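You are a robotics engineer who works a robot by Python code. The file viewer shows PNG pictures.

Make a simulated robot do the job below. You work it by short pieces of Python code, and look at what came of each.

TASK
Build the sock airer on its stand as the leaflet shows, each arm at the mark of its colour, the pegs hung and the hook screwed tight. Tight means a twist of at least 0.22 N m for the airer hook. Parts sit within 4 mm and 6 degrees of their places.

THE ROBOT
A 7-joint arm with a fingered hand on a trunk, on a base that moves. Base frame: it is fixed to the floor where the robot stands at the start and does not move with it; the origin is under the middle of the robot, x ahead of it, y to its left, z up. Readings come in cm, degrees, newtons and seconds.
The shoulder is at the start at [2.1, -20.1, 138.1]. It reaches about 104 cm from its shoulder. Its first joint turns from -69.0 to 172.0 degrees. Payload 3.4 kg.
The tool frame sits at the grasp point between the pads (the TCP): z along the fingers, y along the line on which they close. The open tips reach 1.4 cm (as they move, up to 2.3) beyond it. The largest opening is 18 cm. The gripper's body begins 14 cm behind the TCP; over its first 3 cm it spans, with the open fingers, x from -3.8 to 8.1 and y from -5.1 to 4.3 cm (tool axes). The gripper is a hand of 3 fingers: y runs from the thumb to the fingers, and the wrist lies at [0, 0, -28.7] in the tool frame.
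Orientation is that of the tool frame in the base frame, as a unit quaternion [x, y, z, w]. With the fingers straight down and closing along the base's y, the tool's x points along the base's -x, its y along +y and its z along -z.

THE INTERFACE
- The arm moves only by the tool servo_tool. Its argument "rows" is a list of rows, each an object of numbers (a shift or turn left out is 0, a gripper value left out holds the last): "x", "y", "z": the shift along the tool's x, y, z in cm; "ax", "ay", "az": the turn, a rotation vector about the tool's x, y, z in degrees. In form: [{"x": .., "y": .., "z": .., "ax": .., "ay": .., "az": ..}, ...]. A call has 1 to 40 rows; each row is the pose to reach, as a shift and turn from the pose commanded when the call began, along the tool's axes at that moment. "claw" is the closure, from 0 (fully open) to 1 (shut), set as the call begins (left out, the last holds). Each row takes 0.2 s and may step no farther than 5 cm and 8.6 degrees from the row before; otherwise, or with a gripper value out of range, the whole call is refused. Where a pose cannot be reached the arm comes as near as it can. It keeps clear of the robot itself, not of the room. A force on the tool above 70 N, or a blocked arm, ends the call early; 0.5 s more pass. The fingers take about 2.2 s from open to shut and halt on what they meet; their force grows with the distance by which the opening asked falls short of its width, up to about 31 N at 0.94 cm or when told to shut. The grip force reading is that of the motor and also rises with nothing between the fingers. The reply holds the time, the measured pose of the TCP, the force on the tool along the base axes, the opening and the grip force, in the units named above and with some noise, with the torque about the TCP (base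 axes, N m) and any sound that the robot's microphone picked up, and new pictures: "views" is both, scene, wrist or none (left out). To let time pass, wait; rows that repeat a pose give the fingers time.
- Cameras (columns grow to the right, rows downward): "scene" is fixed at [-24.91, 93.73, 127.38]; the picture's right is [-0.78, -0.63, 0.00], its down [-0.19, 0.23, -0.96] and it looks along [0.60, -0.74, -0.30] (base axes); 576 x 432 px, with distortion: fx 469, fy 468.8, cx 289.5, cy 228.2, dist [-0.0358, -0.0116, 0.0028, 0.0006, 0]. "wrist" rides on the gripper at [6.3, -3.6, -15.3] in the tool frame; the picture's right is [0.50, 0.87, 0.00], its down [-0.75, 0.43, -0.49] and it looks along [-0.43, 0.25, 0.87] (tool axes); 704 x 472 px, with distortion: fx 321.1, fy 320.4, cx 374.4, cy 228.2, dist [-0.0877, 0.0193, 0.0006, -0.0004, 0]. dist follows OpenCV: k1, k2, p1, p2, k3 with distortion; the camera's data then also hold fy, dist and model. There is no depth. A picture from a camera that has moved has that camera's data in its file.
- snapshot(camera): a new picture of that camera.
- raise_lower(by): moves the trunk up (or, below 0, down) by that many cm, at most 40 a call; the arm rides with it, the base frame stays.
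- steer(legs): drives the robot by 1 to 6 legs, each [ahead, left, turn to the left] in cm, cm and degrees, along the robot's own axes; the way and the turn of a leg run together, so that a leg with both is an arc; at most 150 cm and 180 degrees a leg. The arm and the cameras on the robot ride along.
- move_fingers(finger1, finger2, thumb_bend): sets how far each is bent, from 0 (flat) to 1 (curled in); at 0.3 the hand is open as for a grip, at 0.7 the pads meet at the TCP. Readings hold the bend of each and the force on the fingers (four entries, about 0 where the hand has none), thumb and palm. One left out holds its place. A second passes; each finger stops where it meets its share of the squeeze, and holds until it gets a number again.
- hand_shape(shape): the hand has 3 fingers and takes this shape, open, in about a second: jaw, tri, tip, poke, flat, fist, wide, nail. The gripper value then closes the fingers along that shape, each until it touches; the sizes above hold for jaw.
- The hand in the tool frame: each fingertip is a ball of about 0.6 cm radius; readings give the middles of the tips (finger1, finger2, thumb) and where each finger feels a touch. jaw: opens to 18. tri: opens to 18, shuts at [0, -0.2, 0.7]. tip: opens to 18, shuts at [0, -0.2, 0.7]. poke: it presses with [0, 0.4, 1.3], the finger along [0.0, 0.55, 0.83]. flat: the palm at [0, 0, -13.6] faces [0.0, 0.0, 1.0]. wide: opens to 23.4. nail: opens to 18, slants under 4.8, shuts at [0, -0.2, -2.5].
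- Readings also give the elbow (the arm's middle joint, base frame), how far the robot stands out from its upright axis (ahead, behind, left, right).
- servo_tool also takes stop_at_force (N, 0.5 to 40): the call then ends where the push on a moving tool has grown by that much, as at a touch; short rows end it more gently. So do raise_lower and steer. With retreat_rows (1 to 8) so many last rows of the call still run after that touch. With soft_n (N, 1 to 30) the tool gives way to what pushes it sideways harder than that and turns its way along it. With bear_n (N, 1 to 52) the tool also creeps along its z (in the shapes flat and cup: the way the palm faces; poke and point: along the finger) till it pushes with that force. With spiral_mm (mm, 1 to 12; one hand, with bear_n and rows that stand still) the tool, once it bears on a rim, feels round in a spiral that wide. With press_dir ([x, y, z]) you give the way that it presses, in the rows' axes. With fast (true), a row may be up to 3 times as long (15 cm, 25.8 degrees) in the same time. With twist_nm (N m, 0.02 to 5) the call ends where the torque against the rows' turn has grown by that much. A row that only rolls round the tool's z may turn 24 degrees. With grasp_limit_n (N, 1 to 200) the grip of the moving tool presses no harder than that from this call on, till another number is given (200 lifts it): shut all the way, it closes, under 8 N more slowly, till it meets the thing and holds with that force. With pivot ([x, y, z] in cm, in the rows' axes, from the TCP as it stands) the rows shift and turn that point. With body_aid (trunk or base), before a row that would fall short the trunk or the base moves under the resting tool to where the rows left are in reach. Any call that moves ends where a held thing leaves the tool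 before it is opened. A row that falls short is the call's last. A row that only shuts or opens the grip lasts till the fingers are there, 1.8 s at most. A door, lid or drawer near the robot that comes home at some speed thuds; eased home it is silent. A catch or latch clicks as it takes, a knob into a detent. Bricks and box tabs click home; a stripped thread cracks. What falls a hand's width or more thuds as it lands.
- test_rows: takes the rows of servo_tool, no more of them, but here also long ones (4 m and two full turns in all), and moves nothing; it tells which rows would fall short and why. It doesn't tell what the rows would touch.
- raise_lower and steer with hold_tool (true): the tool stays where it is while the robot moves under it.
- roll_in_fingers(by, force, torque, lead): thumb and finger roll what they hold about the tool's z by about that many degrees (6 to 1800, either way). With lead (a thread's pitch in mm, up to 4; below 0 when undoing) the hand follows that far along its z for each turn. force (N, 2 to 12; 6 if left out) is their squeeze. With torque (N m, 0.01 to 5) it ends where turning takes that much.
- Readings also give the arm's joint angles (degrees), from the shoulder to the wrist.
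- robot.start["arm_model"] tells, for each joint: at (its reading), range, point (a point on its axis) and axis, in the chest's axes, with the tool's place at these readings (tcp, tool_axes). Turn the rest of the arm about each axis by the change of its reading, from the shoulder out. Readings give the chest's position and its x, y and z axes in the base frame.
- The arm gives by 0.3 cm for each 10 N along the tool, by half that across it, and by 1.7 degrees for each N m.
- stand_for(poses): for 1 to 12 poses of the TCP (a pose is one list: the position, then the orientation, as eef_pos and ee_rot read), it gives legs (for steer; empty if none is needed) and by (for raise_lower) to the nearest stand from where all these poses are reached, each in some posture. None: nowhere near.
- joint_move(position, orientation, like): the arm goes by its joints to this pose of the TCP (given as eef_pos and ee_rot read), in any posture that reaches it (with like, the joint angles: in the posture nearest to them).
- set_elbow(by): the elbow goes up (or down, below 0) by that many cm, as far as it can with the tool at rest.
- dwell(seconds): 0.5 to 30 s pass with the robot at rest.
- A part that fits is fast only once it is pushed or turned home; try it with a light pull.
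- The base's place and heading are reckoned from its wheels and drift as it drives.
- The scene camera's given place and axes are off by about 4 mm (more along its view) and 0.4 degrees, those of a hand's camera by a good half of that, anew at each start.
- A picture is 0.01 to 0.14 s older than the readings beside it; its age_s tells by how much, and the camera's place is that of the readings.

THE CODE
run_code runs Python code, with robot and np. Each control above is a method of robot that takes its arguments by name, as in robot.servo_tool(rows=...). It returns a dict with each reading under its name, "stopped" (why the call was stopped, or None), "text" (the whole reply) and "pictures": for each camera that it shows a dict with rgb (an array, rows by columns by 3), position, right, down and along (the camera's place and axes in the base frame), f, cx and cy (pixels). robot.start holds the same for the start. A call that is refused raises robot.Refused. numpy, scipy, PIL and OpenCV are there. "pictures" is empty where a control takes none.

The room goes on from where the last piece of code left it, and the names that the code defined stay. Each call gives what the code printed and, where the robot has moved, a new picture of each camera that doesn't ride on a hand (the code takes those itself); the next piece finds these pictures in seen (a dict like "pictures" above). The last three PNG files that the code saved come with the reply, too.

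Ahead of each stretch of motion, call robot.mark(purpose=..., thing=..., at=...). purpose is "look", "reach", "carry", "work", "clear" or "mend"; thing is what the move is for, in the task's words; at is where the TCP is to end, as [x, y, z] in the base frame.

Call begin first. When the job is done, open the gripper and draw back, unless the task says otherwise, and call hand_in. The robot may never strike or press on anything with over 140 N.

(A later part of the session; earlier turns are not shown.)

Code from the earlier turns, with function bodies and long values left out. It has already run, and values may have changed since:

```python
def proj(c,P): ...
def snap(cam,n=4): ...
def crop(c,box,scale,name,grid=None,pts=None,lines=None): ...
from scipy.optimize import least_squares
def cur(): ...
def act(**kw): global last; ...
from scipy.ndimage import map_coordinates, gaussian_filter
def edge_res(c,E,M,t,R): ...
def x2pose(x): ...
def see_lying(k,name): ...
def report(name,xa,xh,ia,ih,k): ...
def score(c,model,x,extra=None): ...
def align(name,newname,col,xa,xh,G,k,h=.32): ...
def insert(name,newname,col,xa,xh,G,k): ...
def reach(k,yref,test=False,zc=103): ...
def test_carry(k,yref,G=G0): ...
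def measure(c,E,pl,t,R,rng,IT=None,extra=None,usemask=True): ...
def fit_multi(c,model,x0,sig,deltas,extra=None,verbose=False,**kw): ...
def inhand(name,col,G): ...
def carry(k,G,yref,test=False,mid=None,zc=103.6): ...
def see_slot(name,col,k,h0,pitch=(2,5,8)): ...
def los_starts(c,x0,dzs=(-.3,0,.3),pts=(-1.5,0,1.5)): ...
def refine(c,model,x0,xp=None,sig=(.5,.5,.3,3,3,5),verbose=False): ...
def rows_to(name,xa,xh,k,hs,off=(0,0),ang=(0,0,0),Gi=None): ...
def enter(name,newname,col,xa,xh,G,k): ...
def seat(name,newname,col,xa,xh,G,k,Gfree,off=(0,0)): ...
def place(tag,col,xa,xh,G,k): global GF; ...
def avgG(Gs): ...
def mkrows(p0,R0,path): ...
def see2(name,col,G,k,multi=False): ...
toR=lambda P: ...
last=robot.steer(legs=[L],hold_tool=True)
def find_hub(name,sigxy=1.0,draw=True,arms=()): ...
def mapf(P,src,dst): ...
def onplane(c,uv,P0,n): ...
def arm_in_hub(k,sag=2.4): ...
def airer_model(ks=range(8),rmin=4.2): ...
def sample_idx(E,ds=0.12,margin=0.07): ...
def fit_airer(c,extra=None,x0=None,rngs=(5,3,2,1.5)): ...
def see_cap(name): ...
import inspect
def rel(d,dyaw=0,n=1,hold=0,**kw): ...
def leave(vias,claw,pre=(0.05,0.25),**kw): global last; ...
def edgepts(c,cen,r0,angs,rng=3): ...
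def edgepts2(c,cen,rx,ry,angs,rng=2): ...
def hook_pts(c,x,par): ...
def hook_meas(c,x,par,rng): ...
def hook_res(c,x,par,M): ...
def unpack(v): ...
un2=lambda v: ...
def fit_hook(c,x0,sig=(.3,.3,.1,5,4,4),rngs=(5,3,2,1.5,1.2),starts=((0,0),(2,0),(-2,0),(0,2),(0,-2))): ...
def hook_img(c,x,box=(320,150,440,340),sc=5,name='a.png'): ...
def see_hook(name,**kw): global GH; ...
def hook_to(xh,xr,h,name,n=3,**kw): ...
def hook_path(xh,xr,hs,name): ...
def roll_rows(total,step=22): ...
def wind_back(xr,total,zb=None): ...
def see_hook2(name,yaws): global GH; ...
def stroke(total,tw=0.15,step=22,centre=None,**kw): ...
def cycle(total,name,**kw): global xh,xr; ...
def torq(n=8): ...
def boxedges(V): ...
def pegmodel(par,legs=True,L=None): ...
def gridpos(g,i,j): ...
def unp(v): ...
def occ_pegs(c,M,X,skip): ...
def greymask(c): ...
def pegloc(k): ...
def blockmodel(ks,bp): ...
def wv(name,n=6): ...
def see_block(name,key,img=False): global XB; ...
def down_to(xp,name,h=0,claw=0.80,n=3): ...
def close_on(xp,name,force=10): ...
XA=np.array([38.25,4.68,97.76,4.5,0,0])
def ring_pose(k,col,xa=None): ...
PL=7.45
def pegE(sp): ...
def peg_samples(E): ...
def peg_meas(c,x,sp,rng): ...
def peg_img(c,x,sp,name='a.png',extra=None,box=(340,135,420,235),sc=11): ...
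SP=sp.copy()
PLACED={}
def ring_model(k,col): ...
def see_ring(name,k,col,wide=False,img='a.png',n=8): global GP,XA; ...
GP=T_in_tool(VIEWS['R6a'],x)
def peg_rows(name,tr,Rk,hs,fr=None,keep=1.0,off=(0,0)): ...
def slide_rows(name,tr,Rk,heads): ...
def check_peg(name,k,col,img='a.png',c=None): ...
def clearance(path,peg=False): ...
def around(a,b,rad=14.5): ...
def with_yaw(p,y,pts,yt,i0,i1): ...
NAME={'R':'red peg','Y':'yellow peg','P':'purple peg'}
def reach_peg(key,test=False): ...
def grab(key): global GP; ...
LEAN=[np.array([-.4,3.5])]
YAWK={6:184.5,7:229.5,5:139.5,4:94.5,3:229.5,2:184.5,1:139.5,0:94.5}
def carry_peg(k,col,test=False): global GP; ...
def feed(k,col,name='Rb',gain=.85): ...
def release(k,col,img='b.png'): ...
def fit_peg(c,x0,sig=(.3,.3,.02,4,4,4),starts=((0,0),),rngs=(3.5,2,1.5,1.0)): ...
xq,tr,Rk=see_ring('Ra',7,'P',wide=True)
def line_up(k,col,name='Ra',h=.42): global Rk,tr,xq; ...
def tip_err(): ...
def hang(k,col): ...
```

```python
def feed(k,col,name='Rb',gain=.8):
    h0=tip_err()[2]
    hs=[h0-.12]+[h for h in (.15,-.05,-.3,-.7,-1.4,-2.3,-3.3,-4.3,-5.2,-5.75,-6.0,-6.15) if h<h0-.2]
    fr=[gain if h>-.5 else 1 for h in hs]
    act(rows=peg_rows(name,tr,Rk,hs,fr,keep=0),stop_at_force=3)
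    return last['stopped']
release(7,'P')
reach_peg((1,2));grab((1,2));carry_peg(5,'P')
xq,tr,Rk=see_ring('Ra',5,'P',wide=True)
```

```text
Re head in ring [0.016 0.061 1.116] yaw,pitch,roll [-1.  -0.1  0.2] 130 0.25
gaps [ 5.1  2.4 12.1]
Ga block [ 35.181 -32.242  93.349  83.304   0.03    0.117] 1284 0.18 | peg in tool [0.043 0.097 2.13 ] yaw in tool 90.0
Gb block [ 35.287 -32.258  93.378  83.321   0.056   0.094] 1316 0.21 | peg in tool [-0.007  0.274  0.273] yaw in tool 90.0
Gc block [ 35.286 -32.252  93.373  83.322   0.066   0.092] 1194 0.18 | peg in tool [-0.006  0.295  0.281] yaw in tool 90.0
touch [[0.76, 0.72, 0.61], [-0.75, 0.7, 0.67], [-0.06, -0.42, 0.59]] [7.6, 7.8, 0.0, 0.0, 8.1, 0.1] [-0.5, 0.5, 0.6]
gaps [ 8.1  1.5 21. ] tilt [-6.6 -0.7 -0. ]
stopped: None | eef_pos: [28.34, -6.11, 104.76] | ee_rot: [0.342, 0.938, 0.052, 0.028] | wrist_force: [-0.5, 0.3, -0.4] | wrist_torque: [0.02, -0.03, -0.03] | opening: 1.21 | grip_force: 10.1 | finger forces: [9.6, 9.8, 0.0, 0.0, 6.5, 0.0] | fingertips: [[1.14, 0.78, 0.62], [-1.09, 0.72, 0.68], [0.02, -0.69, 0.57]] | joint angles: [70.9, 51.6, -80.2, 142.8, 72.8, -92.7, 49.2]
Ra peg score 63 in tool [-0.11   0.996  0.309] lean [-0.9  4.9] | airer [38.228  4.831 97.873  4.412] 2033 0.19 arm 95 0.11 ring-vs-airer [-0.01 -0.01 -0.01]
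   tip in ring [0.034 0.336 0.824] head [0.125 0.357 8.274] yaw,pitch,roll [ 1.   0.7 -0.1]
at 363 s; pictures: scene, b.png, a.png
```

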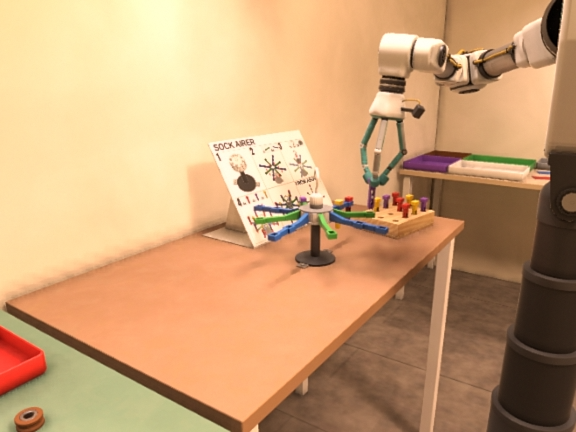

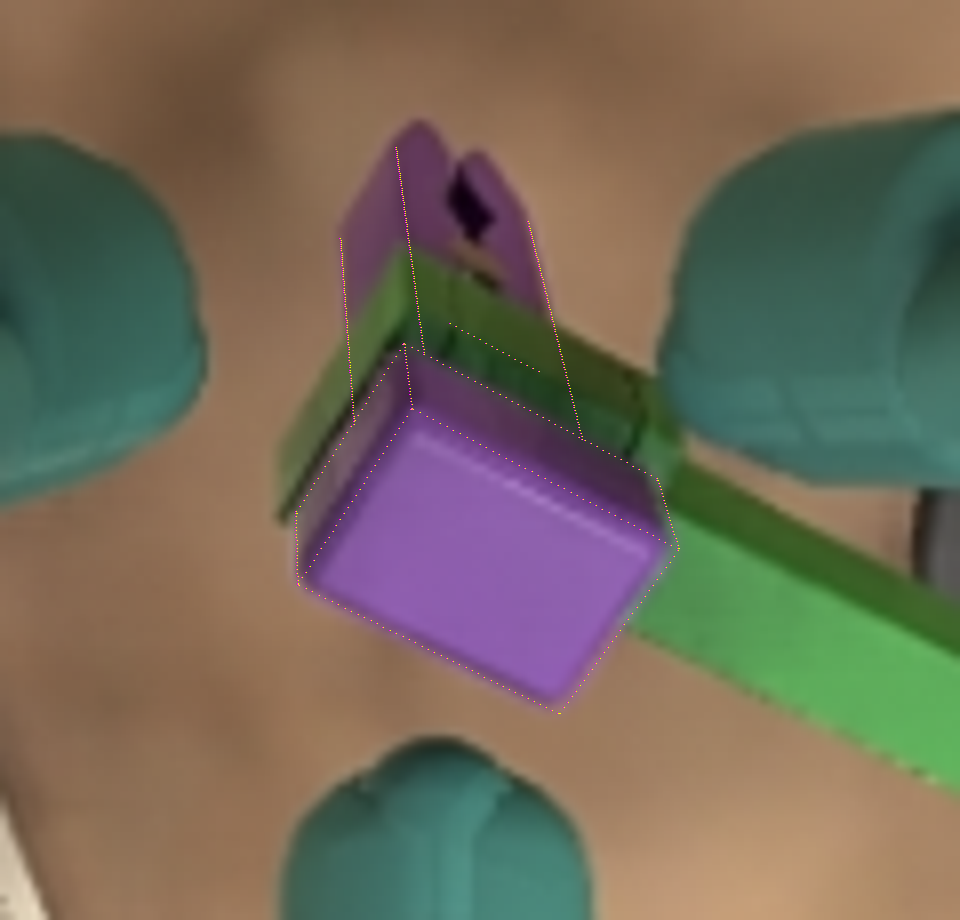

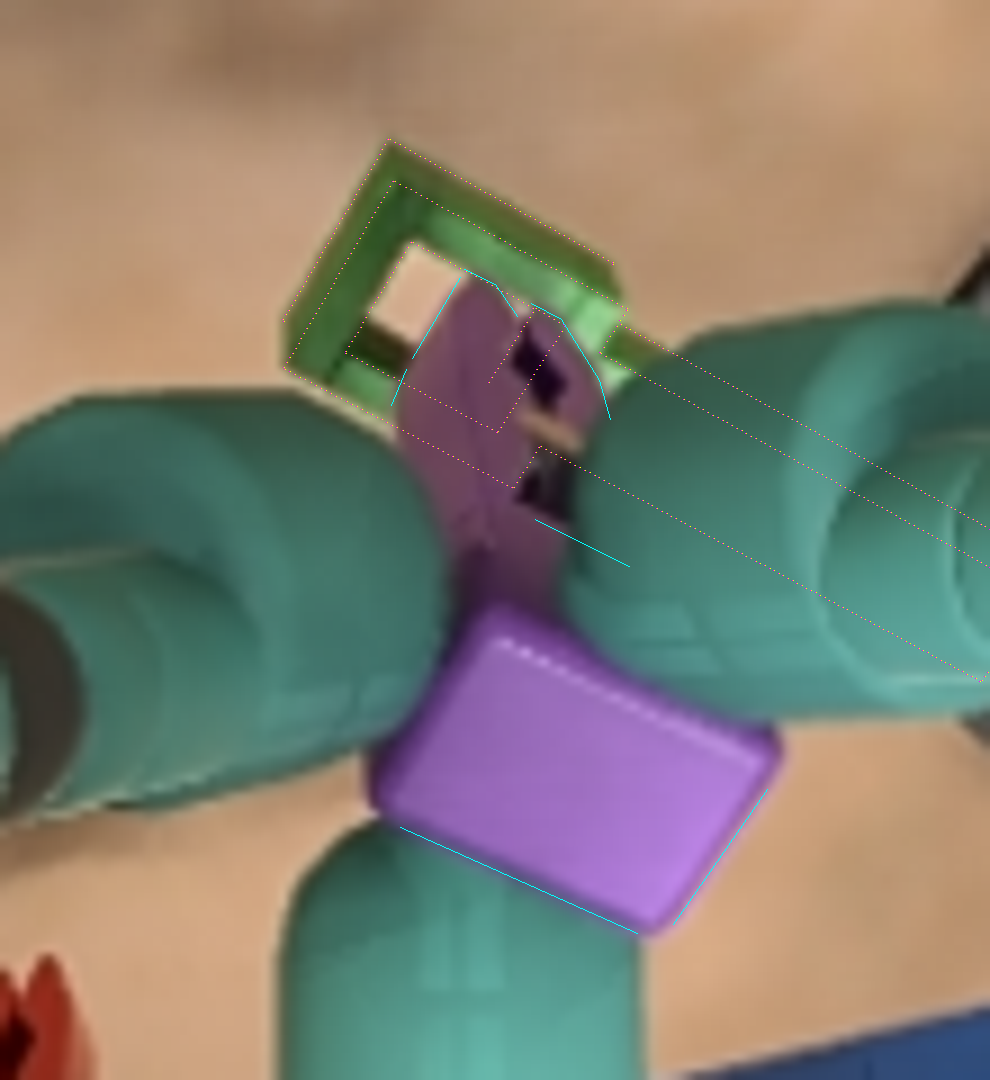

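```python
PIN=np.array([-.03,.0,.04])
hang(5,'P')
```

```text
Rb peg score 60 in tool [-0.104  1.002  0.309] lean [-1.   5.1] | airer [38.292  4.818 97.752  4.443] 2057 0.2 arm 110 0.11 ring-vs-airer [-0.01 -0.01 -0.01]
   tip in ring [-0.031 -0.042  0.384] head [ 0.027 -0.039  7.834] yaw,pitch,roll [ 1.3  0.4 -0. ]
stopped: None | eef_pos: [28.75, -6.06, 97.88] | ee_rot: [0.347, 0.936, 0.055, 0.029] | wrist_force: [0.7, -0.4, -0.9] | wrist_torque: [0.0, 0.03, -0.01] | opening: 1.22 | grip_force: 9.8 | finger forces: [10.4, 10.7, 0.0, 0.0, 4.2, 0.0] | fingertips: [[1.24, 0.86, 0.7], [-1.1, 0.79, 0.66], [0.02, -0.69, 0.57]] | joint angles: [63.3, 51.3, -85.3, 139.1, 60.8, -87.9, 47.3]
[[0.82, 0.78, 0.67], [-0.77, 0.74, 0.71], [0.01, -0.29, 0.74]]
at 367 s; pictures: scene, b.png, a.png
```

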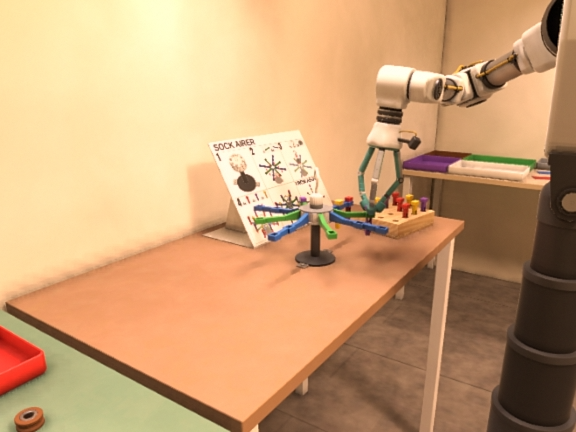

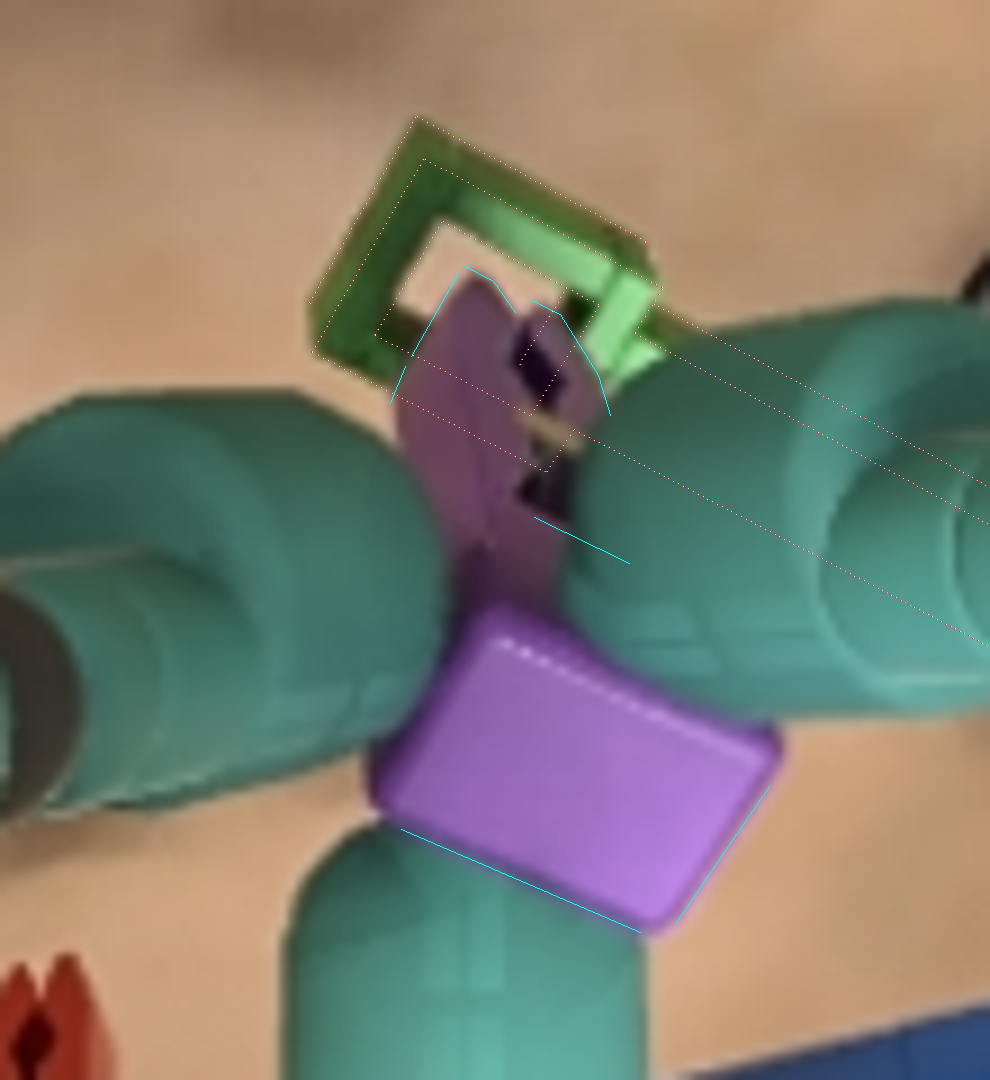

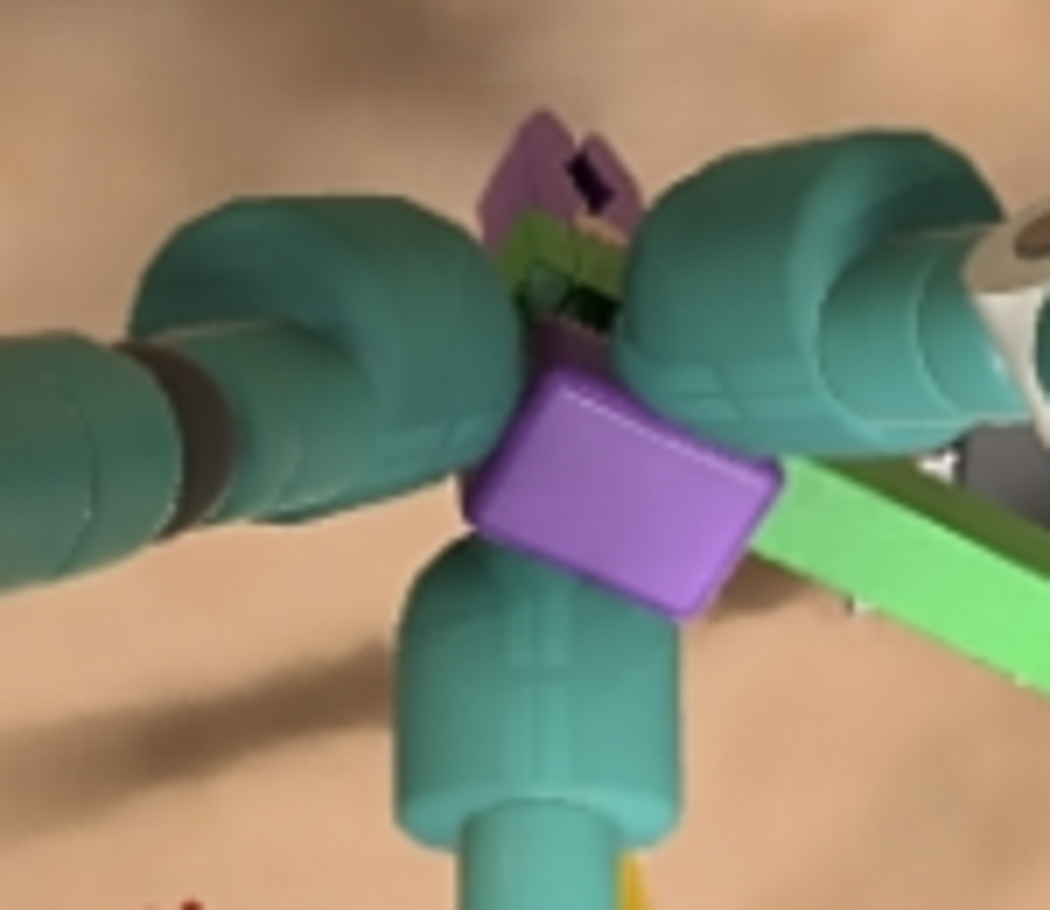

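```python
release(5,'P');YAWK[4]=274.5
reach_peg((0,2));grab((0,2));t=carry_peg(4,'R',test=True)
if t.startswith('every'):
    carry_peg(4,'R');xq,tr,Rk=see_ring('Ra',4,'R',wide=True)
```

```text
Re head in ring [-0.106  0.027  1.004] yaw,pitch,roll [-0.3 -0.3 -0.5] 125 0.19
gaps [ 6.2  2.5 25.4]
Ga block [ 35.154 -32.12   93.472  83.274   0.095  -0.088] 1233 0.16 | peg in tool [-0.183  0.239  2.391] yaw in tool 89.9
Gb block [ 35.264 -32.2    93.45   83.223  -0.004  -0.069] 1219 0.19 | peg in tool [-0.179  0.034 -0.023] yaw in tool 89.9
Gc block [ 35.263 -32.192  93.458  83.204   0.019  -0.078] 1081 0.18 | peg in tool [-0.175  0.032 -0.012] yaw in tool 89.9
touch [[0.86, 0.73, 0.58], [-0.67, 0.6, 0.69], [-0.03, -1.01, 0.63]] [7.5, 7.6, 0.1, 0.1, 7.3, 0.0] [-0.7, 0.4, -0.3]
gaps [ 8.6  1.5 25.3] tilt [-2.  -0.7 -0. ]
18 rows: would fall short: row 9, 10, 11, 12 (row 9: joint 4, 6 at its end (1 is at the shoulder); short by 0.9 cm and 3.0 degrees; another posture of the arm reaches the last pose; with body_aid the robot looks for a place from which the rows are in reach)
at 374 s; pictures: scene, b.png, a.png
```

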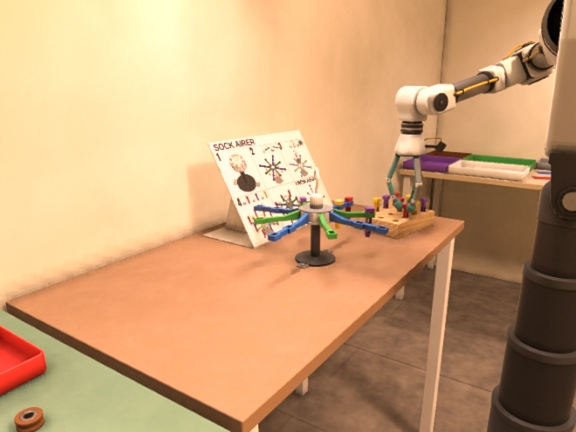

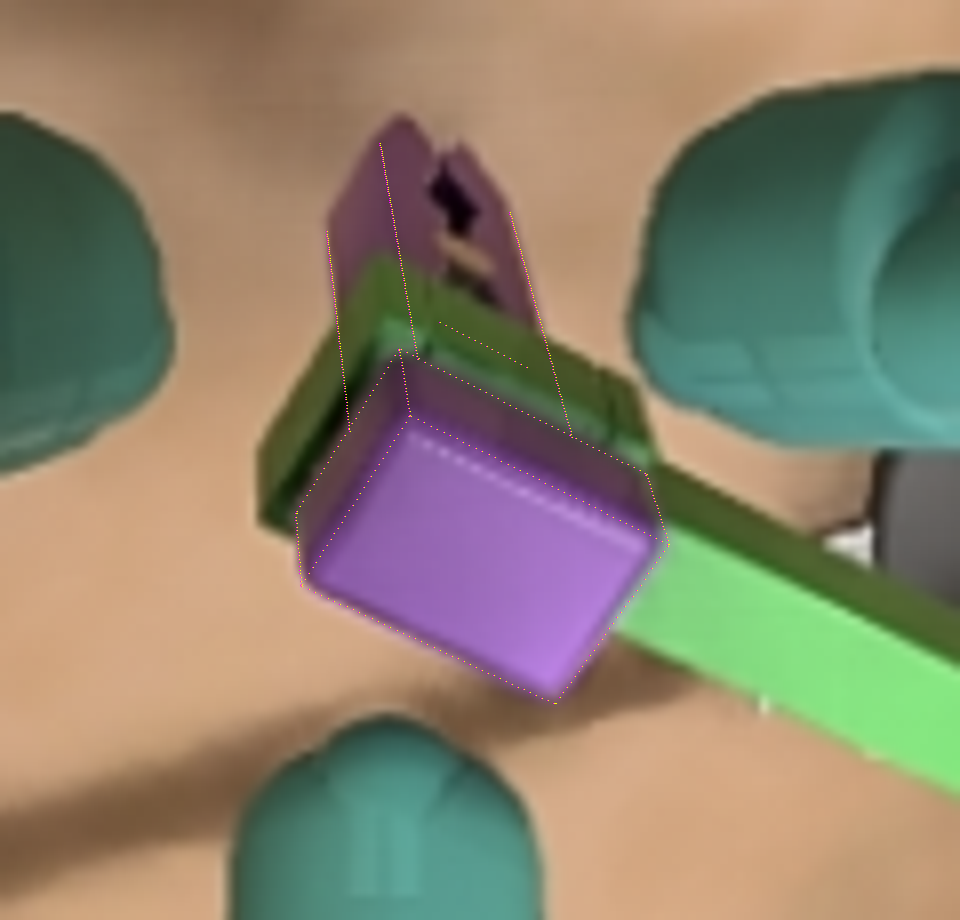

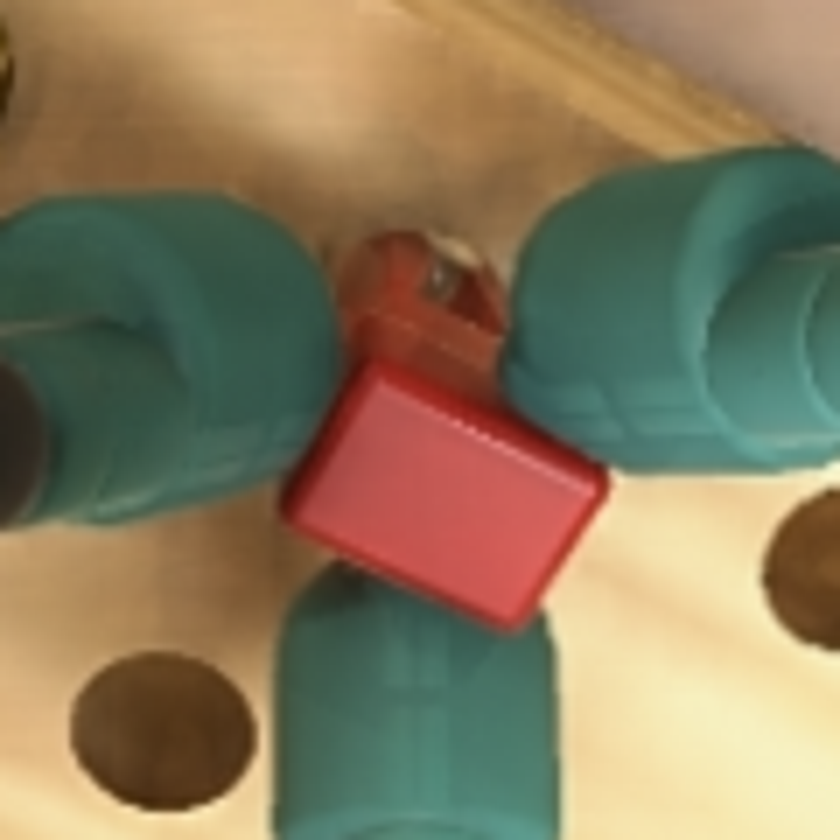

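```python
around0=around
SH=np.array([-8.,-21.])
def around(a,b,rad=14.5):
    v=around0(a,b,rad);pts=[np.array(a[:2])]+v+[np.array(b[:2])];out=[]
    for p0,p1 in zip(pts[:-1],pts[1:]):
        u=p1-p0;t=np.clip((SH-p0)@u/(u@u),0,1);q=p0+t*u;d=np.linalg.norm(q-SH)
        if d<37.8 and .1<t<.9: out.append(SH+(q-SH)/d*39.6)
        out.append(p1)
    return out[:-1]
print(around(cur()[0],ring_pose(4,'R')[0]))
t=carry_peg(4,'R',test=True)
if t.startswith('every'):
    carry_peg(4,'R');xq,tr,Rk=see_ring('Ra',4,'R',wide=True)
```

```text
[array([ 30.144, -10.362])]
gaps [ 7.2  1.4 25.3] tilt [-2.  -0.7 -0. ]
18 rows: every row is in reach
gaps [ 7.2  1.4 25.3] tilt [-2.  -0.7 -0. ]
stopped: None | eef_pos: [20.97, 3.49, 104.49] | ee_rot: [0.734, -0.679, -0.014, 0.007] | wrist_force: [-0.1, 1.6, -0.7] | wrist_torque: [0.01, 0.0, 0.03] | opening: 1.95 | grip_force: 9.8 | finger forces: [7.6, 7.7, 0.0, 0.1, 6.6, 0.0] | fingertips: [[1.32, 0.53, 0.56], [-1.07, 0.54, 0.67], [-0.01, -1.33, 0.57]] | joint angles: [75.9, 31.9, -85.0, 138.8, 81.4, -96.2, -68.7]
Ra peg score 56 in tool [-0.015  0.273 -0.009] lean [0.  2.5] | airer [38.349  4.674 97.74   4.479] 1215 0.2 arm 363 0.12 ring-vs-airer [ 0.01 -0.03  0.06]
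   tip in ring [ 0.403 -0.229  0.976] head [ 0.186 -0.113  8.422] yaw,pitch,roll [ 0.1 -1.7 -0.9]
at 378 s; pictures: scene, a.png
```

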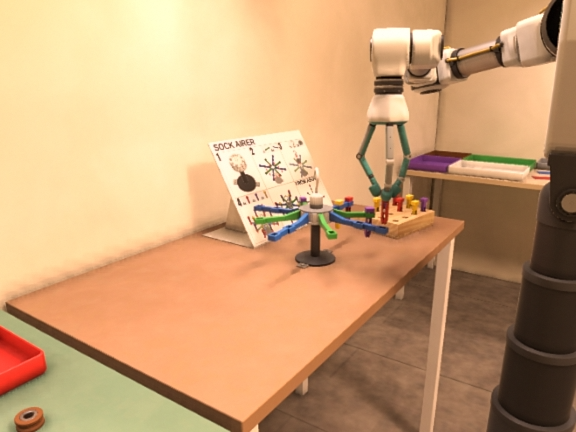

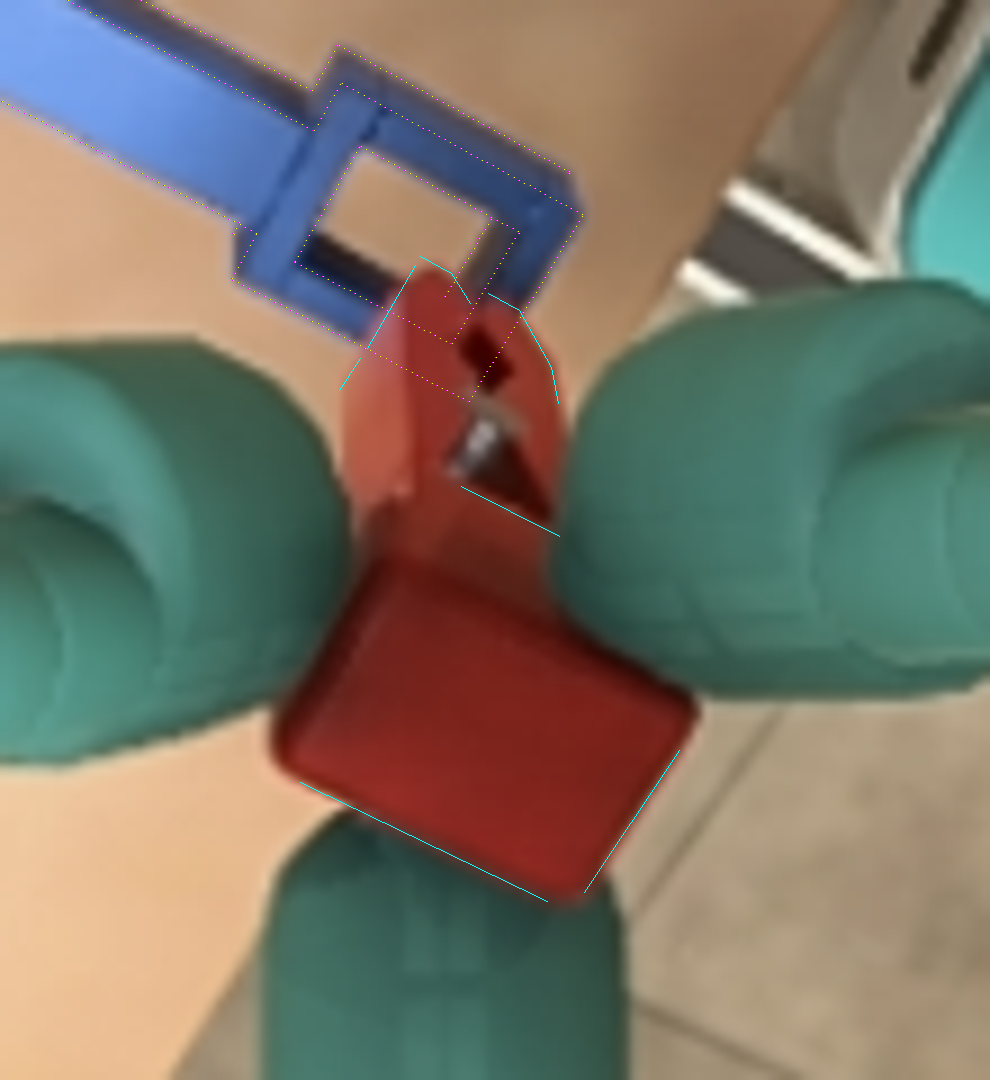

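```python
hang(4,'R')
```

```text
Rb peg score 51 in tool [ 0.004  0.293 -0.01 ] lean [0.5 3.4] | airer [38.26   4.894 97.72   4.361] 1247 0.19 arm 358 0.11 ring-vs-airer [ 0.   -0.02  0.05]
   tip in ring [-0.164 -0.031  0.362] head [-0.137  0.078  7.811] yaw,pitch,roll [ 0.2  0.2 -0.8]
stopped: None | eef_pos: [21.55, 3.29, 97.68] | ee_rot: [0.734, -0.679, -0.006, 0.005] | wrist_force: [0.6, 1.2, 0.7] | wrist_torque: [0.01, 0.01, 0.02] | opening: 2.02 | grip_force: 10.1 | finger forces: [8.8, 8.8, 0.1, 0.0, 5.7, 0.0] | fingertips: [[1.23, 0.72, 0.66], [-1.07, 0.54, 0.67], [-0.04, -1.27, 0.55]] | joint angles: [69.9, 32.0, -92.3, 135.7, 69.4, -93.0, -71.1]
[[1.01, 0.69, 0.56], [-0.64, 0.54, 0.65], [-0.06, -0.96, 0.59]]
at 383 s; pictures: scene, b.png, a.png
```

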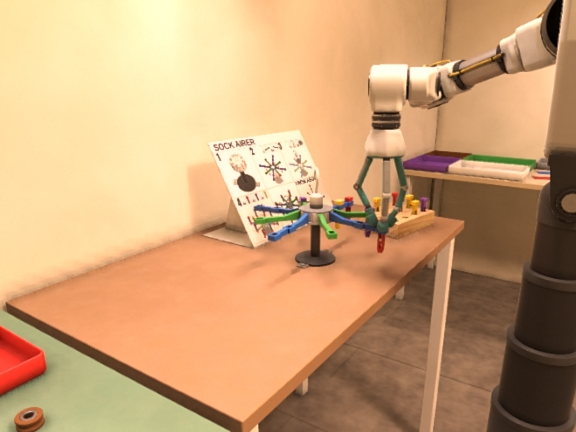

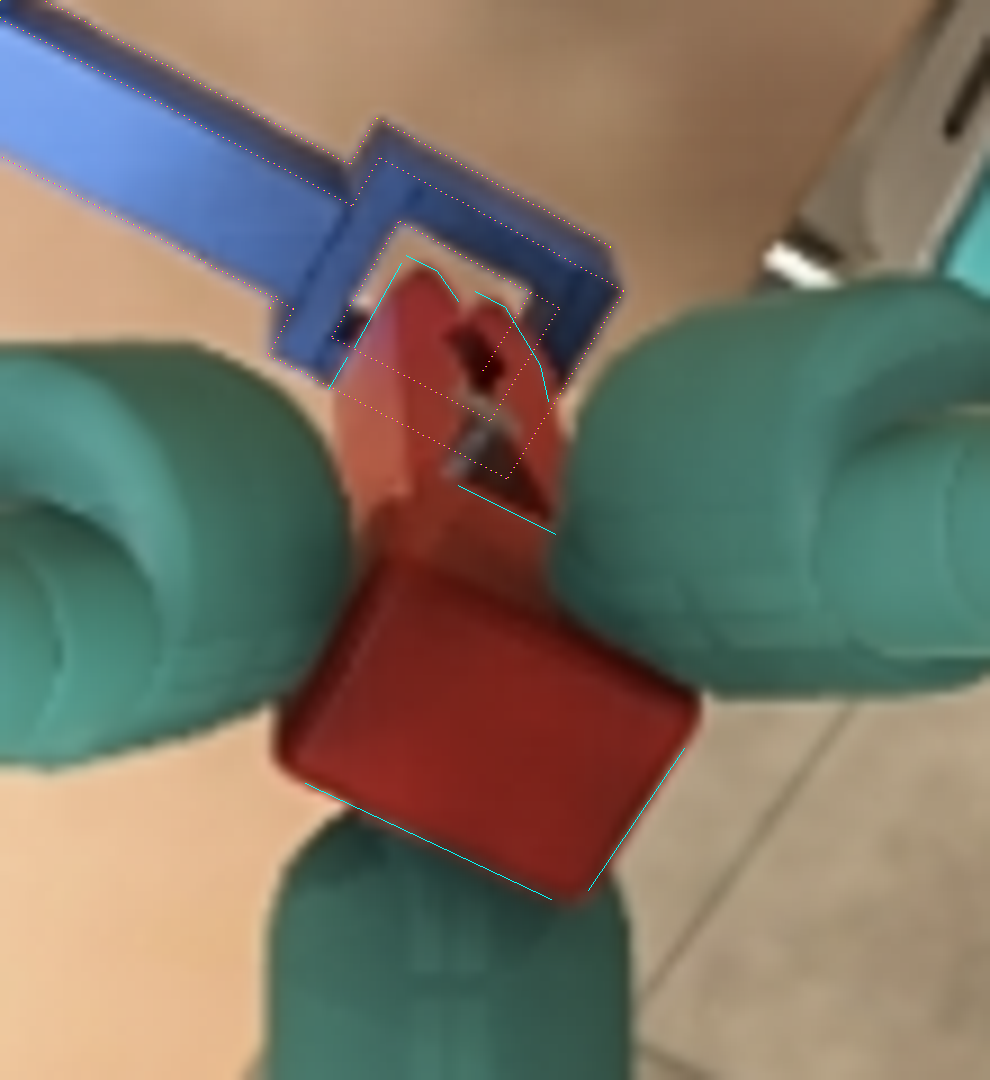

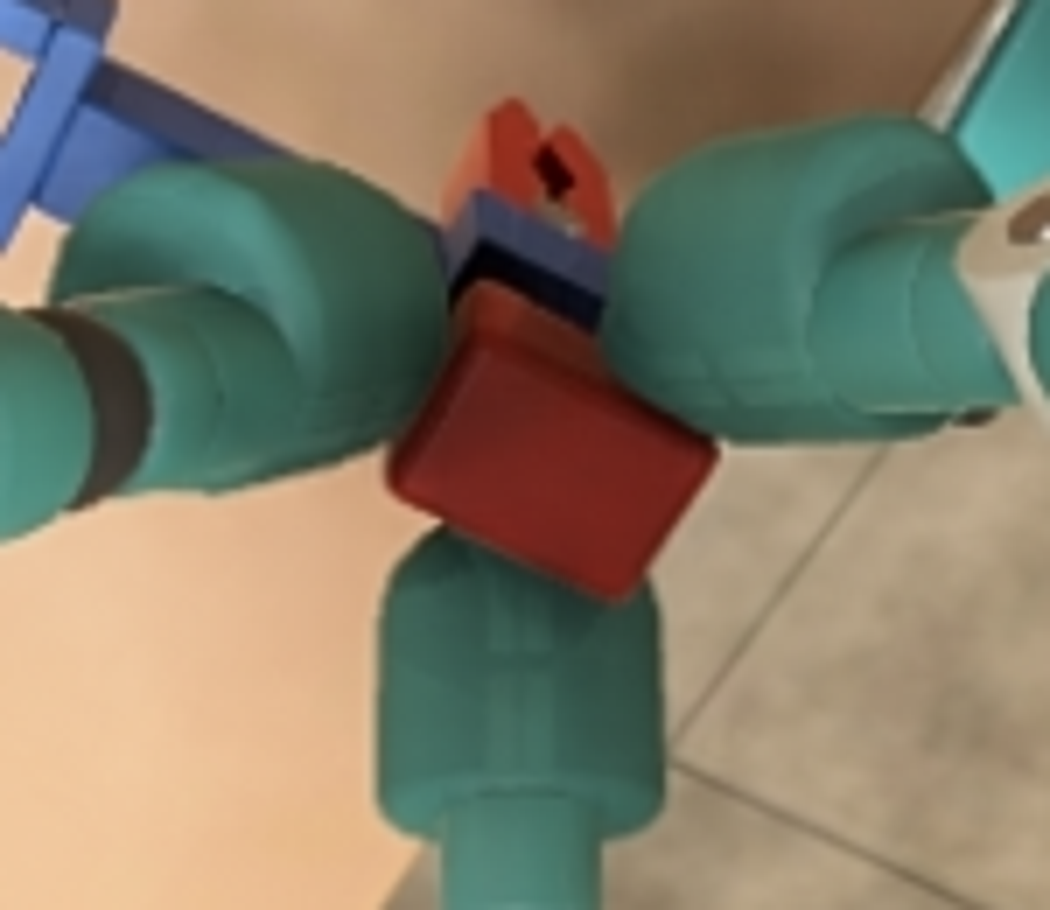

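```python
release(4,'R')
s=snap('scene',8);p,R,y=cur()
# scene picture is in the start frame: take its offset from the hook's top
off=np.array([-4.6,-3.7])
L=[proj(s,np.array([p+R@[0,-r,z] for z in(-3,-10)]))+off for r in (6,7,8)]+[proj(s,np.array([p+R@[0,0,z] for z in(3,-25)]))+off]+[proj(s,np.array([np.r_[XA[:2],z] for z in(97,107.9)]))+off]
crop(s,(295,120,425,260),8,'a.png',lines=L);
```

```text
Re head in ring [-0.073  0.132  1.219] yaw,pitch,roll [-0.3 -0.2 -0.5] 132 0.25
at 385 s; pictures: scene, b.png, a.png
```

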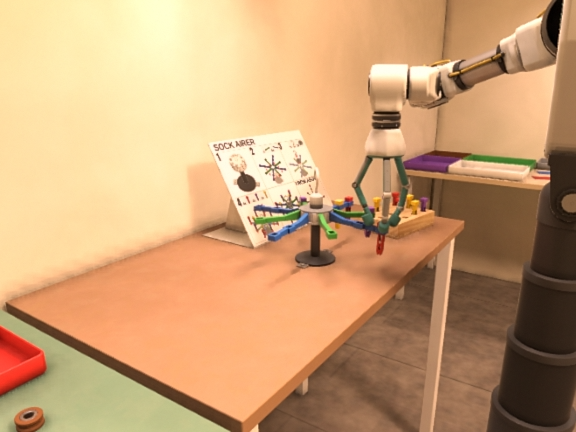

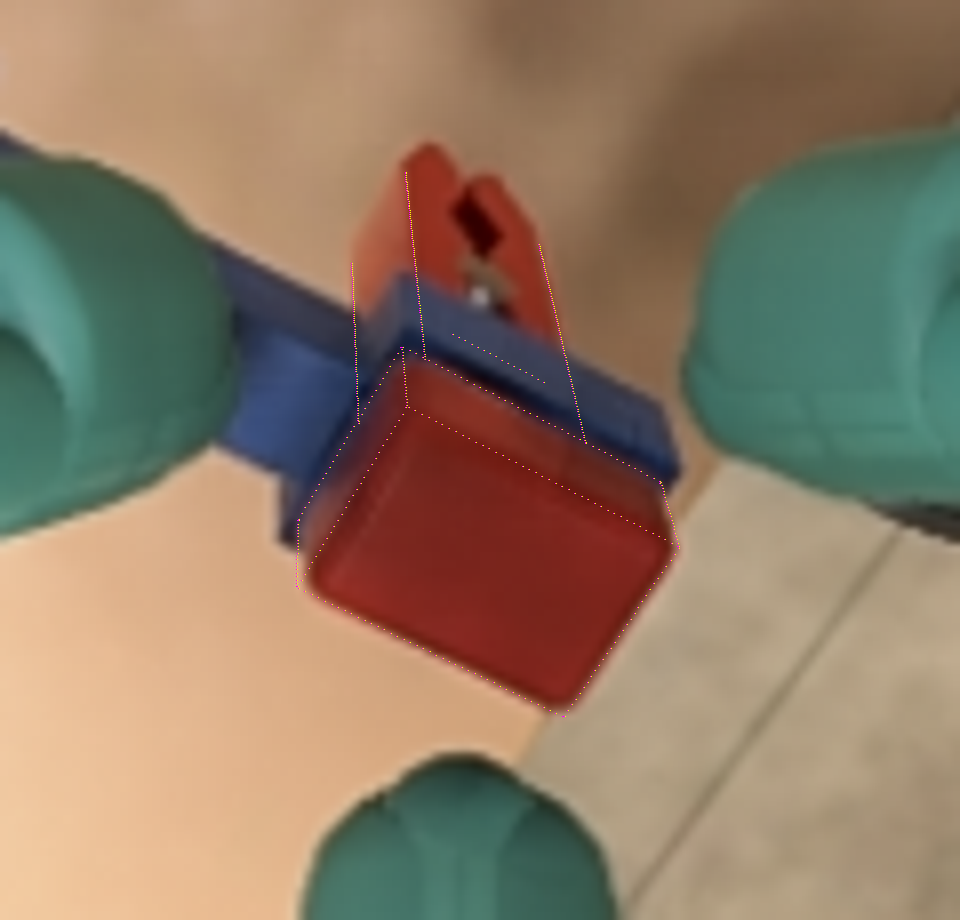

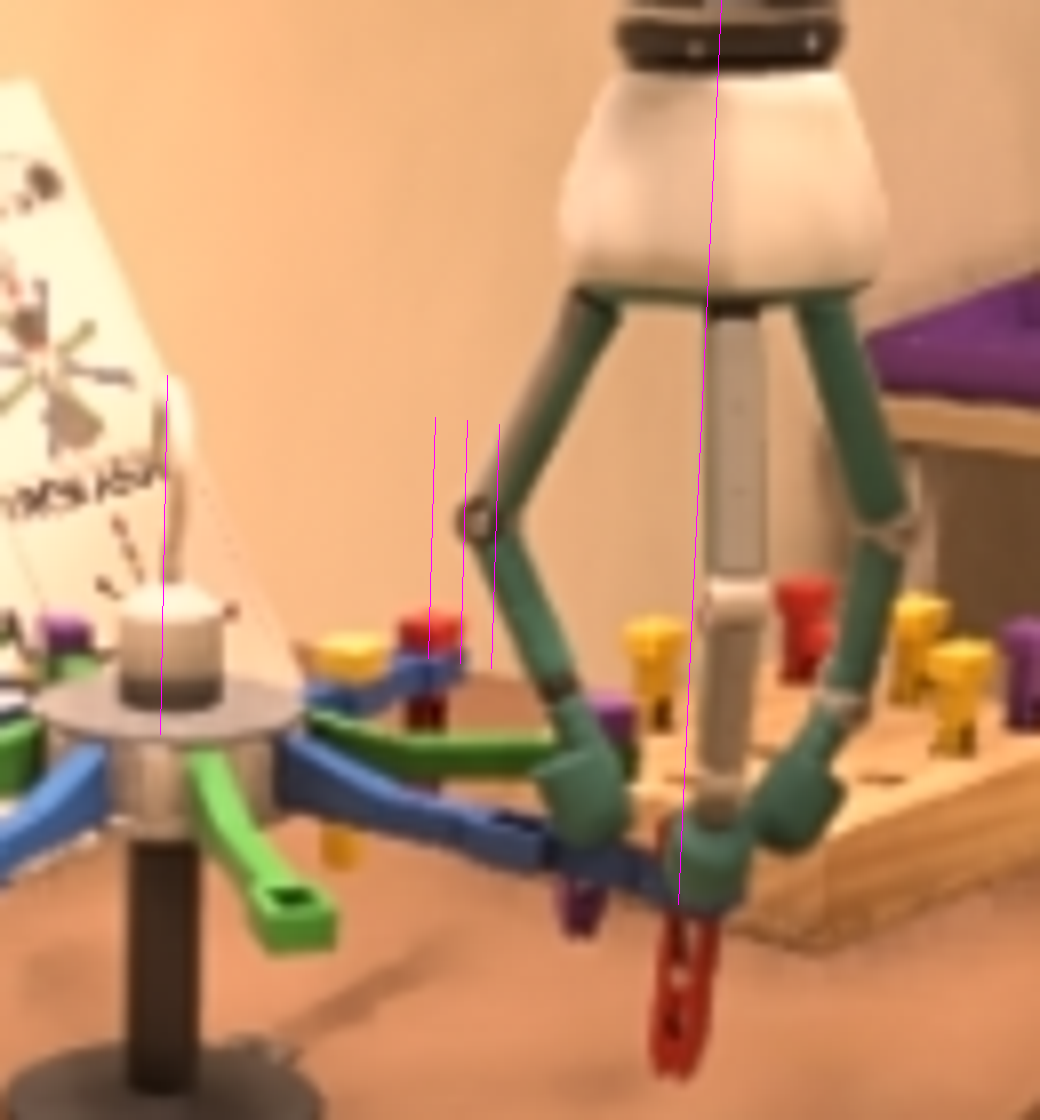

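```python
LEAN[:]=[np.array([-.5,3.2])]*2
reach_peg((0,1));grab((0,1));t=carry_peg(4,'Y',test=True)
if t.startswith('every'):
    carry_peg(4,'Y');xq,tr,Rk=see_ring('Ra',4,'Y',wide=True)
```

```text
gaps [ 5.9  3.9 26.2]
Ga block [ 35.236 -32.2    93.277  83.225   0.139  -0.009] 1187 0.16 | peg in tool [ 0.03  -0.122  2.085] yaw in tool 90.4
Gb block [ 35.281 -32.179  93.358  83.307  -0.012   0.028] 1242 0.18 | peg in tool [-0.035  0.09   0.108] yaw in tool 90.0
Gc block [ 35.281 -32.181  93.358  83.315  -0.016   0.007] 1082 0.16 | peg in tool [-0.043  0.096  0.102] yaw in tool 89.9
touch [[0.79, 0.59, 0.7], [-0.86, 0.76, 0.71], [0.02, -0.52, 0.58]] [8.2, 8.4, 0.0, 0.0, 8.5, 0.0] [0.6, 0.6, -0.2]
gaps [ 3.7  1.5 25.9] tilt [-0.8 -0.5 -0. ]
18 rows: every row is in reach
gaps [ 3.7  1.5 25.9] tilt [-0.8 -0.5 -0. ]
stopped: None | eef_pos: [27.26, 4.08, 105.04] | ee_rot: [0.733, -0.681, -0.008, -0.002] | wrist_force: [0.6, 0.2, 0.2] | wrist_torque: [0.0, 0.0, -0.02] | opening: 1.41 | grip_force: 10.0 | finger forces: [10.1, 10.3, 0.0, 0.0, 6.5, 0.0] | fingertips: [[1.06, 0.71, 0.67], [-1.19, 0.77, 0.68], [0.02, -0.91, 0.54]] | joint angles: [76.8, 32.1, -83.7, 130.4, 80.9, -96.0, -77.2]
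Ra peg score 54 in tool [-0.198  0.75   0.102] lean [-1.4  5.1] | airer [38.293  4.755 97.674  4.478] 1045 0.18 arm 180 0.13 ring-vs-airer [ 0.01 -0.02  0.01]
   tip in ring [-0.471 -0.324  1.234] head [-0.194 -0.418  8.678] yaw,pitch,roll [0.5 2.1 0.7]
at 395 s; pictures: scene, a.png
```

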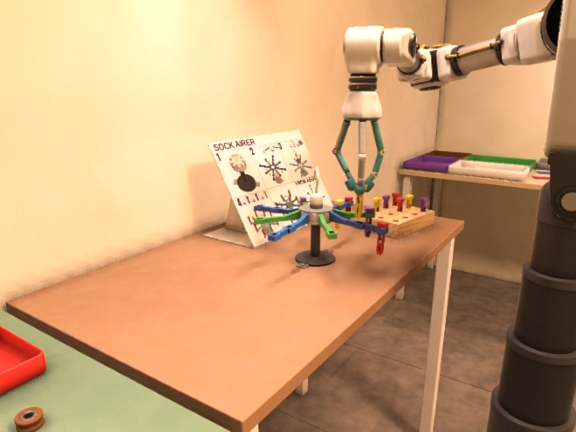

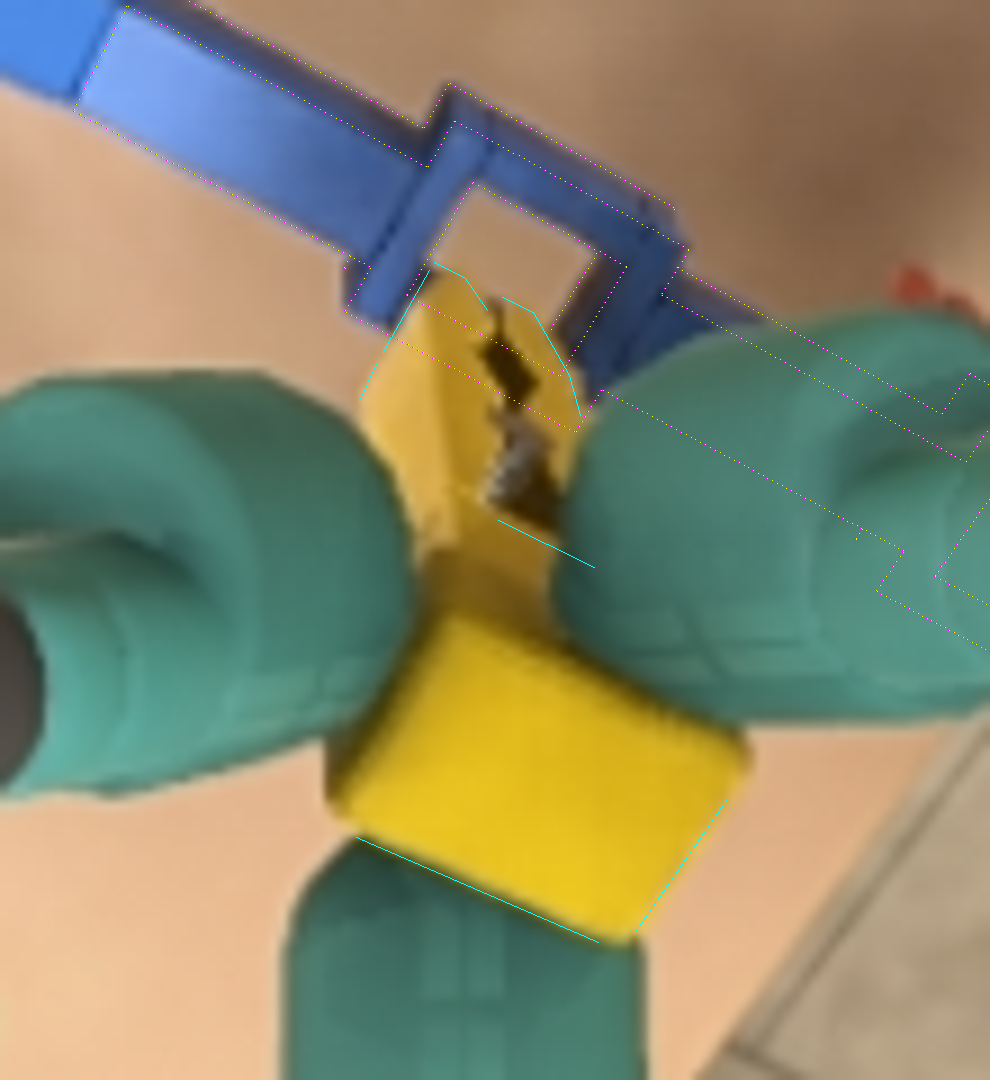

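```python
hang(4,'Y')
```

```text
Rb peg score 51 in tool [-0.218  0.72   0.101] lean [-2.5  4.2] | airer [38.357  4.792 97.718  4.502] 978 0.19 arm 179 0.11 ring-vs-airer [ 0.02 -0.02  0.  ]
   tip in ring [0.162 0.1   0.528] head [ 0.14  -0.054  7.977] yaw,pitch,roll [-1.  -0.1  1.2]
stopped: stopped in row 13: the force on the tool changed by as much as was asked; the commanded pose now lies on the row's line, as far along as the tool got | eef_pos: [27.38, 3.6, 97.8] | ee_rot: [0.73, -0.683, -0.017, 0.005] | wrist_force: [0.5, 1.9, 1.3] | wrist_torque: [0.02, -0.01, -0.04] | opening: 1.38 | grip_force: 10.0 | finger forces: [11.0, 11.3, 0.0, 0.0, 6.2, 0.1] | fingertips: [[1.13, 0.78, 0.73], [-1.19, 0.77, 0.68], [0.02, -0.91, 0.54]] | joint angles: [70.3, 32.9, -88.8, 127.1, 72.3, -91.1, -80.2]
STOPPED
at 400 s; pictures: scene, b.png
```

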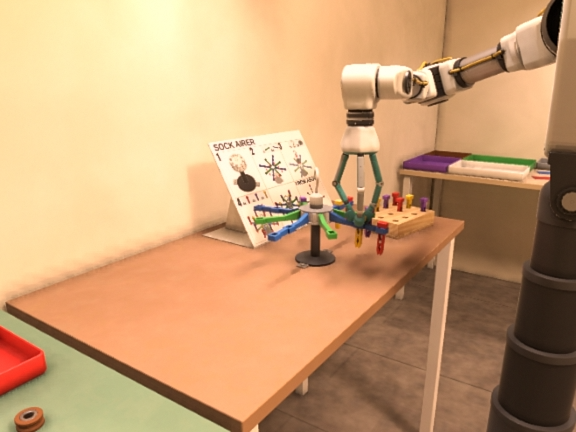

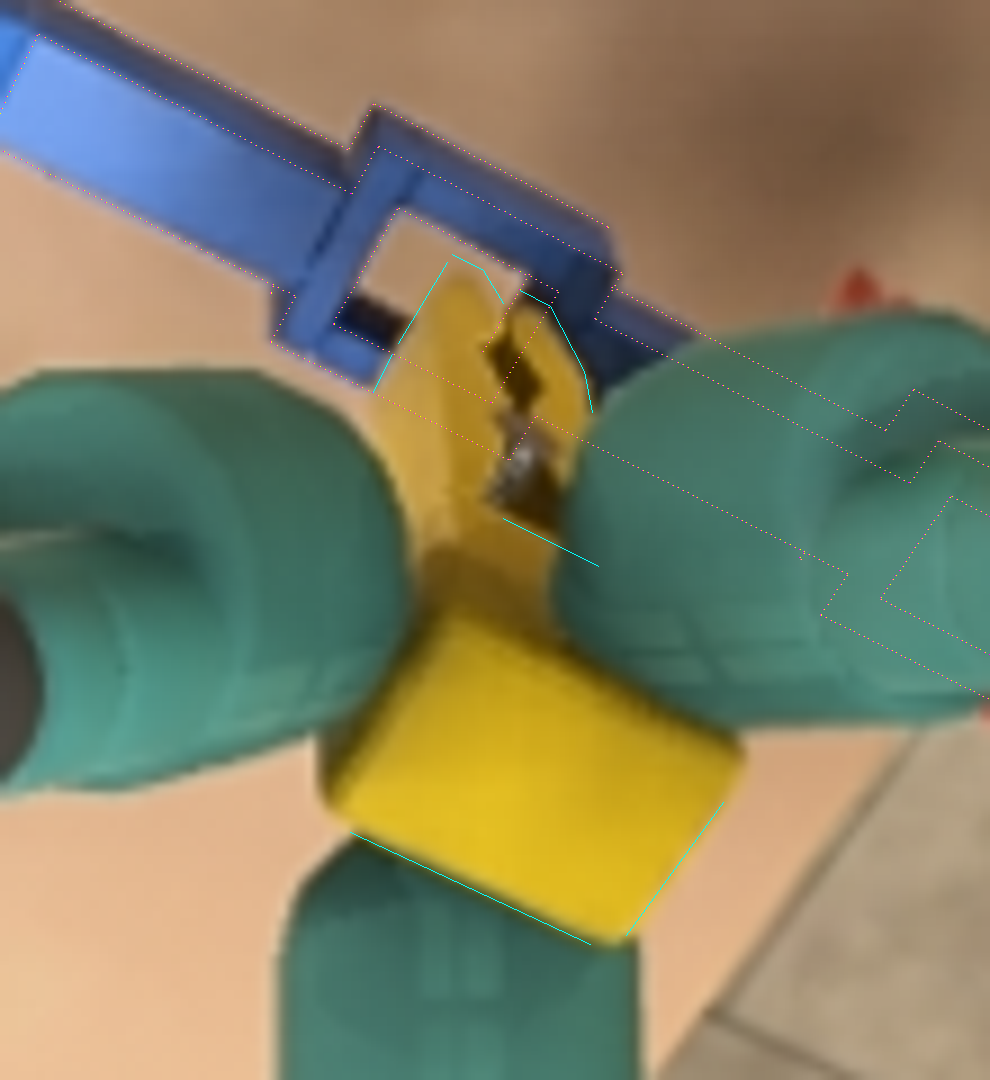

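```python
release(4,'Y')
src=inspect.getsource(carry_peg).replace("ln=np.radians(np.mean(LEAN,0))","ln=np.radians([-.7,min(5,1.6+4.6*GP[0][1])])")
exec(src)
s=snap('scene',8);crop(s,(320,190,410,265),11,'a.png');
```

```text
Re head in ring [0.023 0.117 1.243] yaw,pitch,roll [0.5 1.4 1.2] 162 0.21
at 402 s; pictures: scene, b.png, a.png
```

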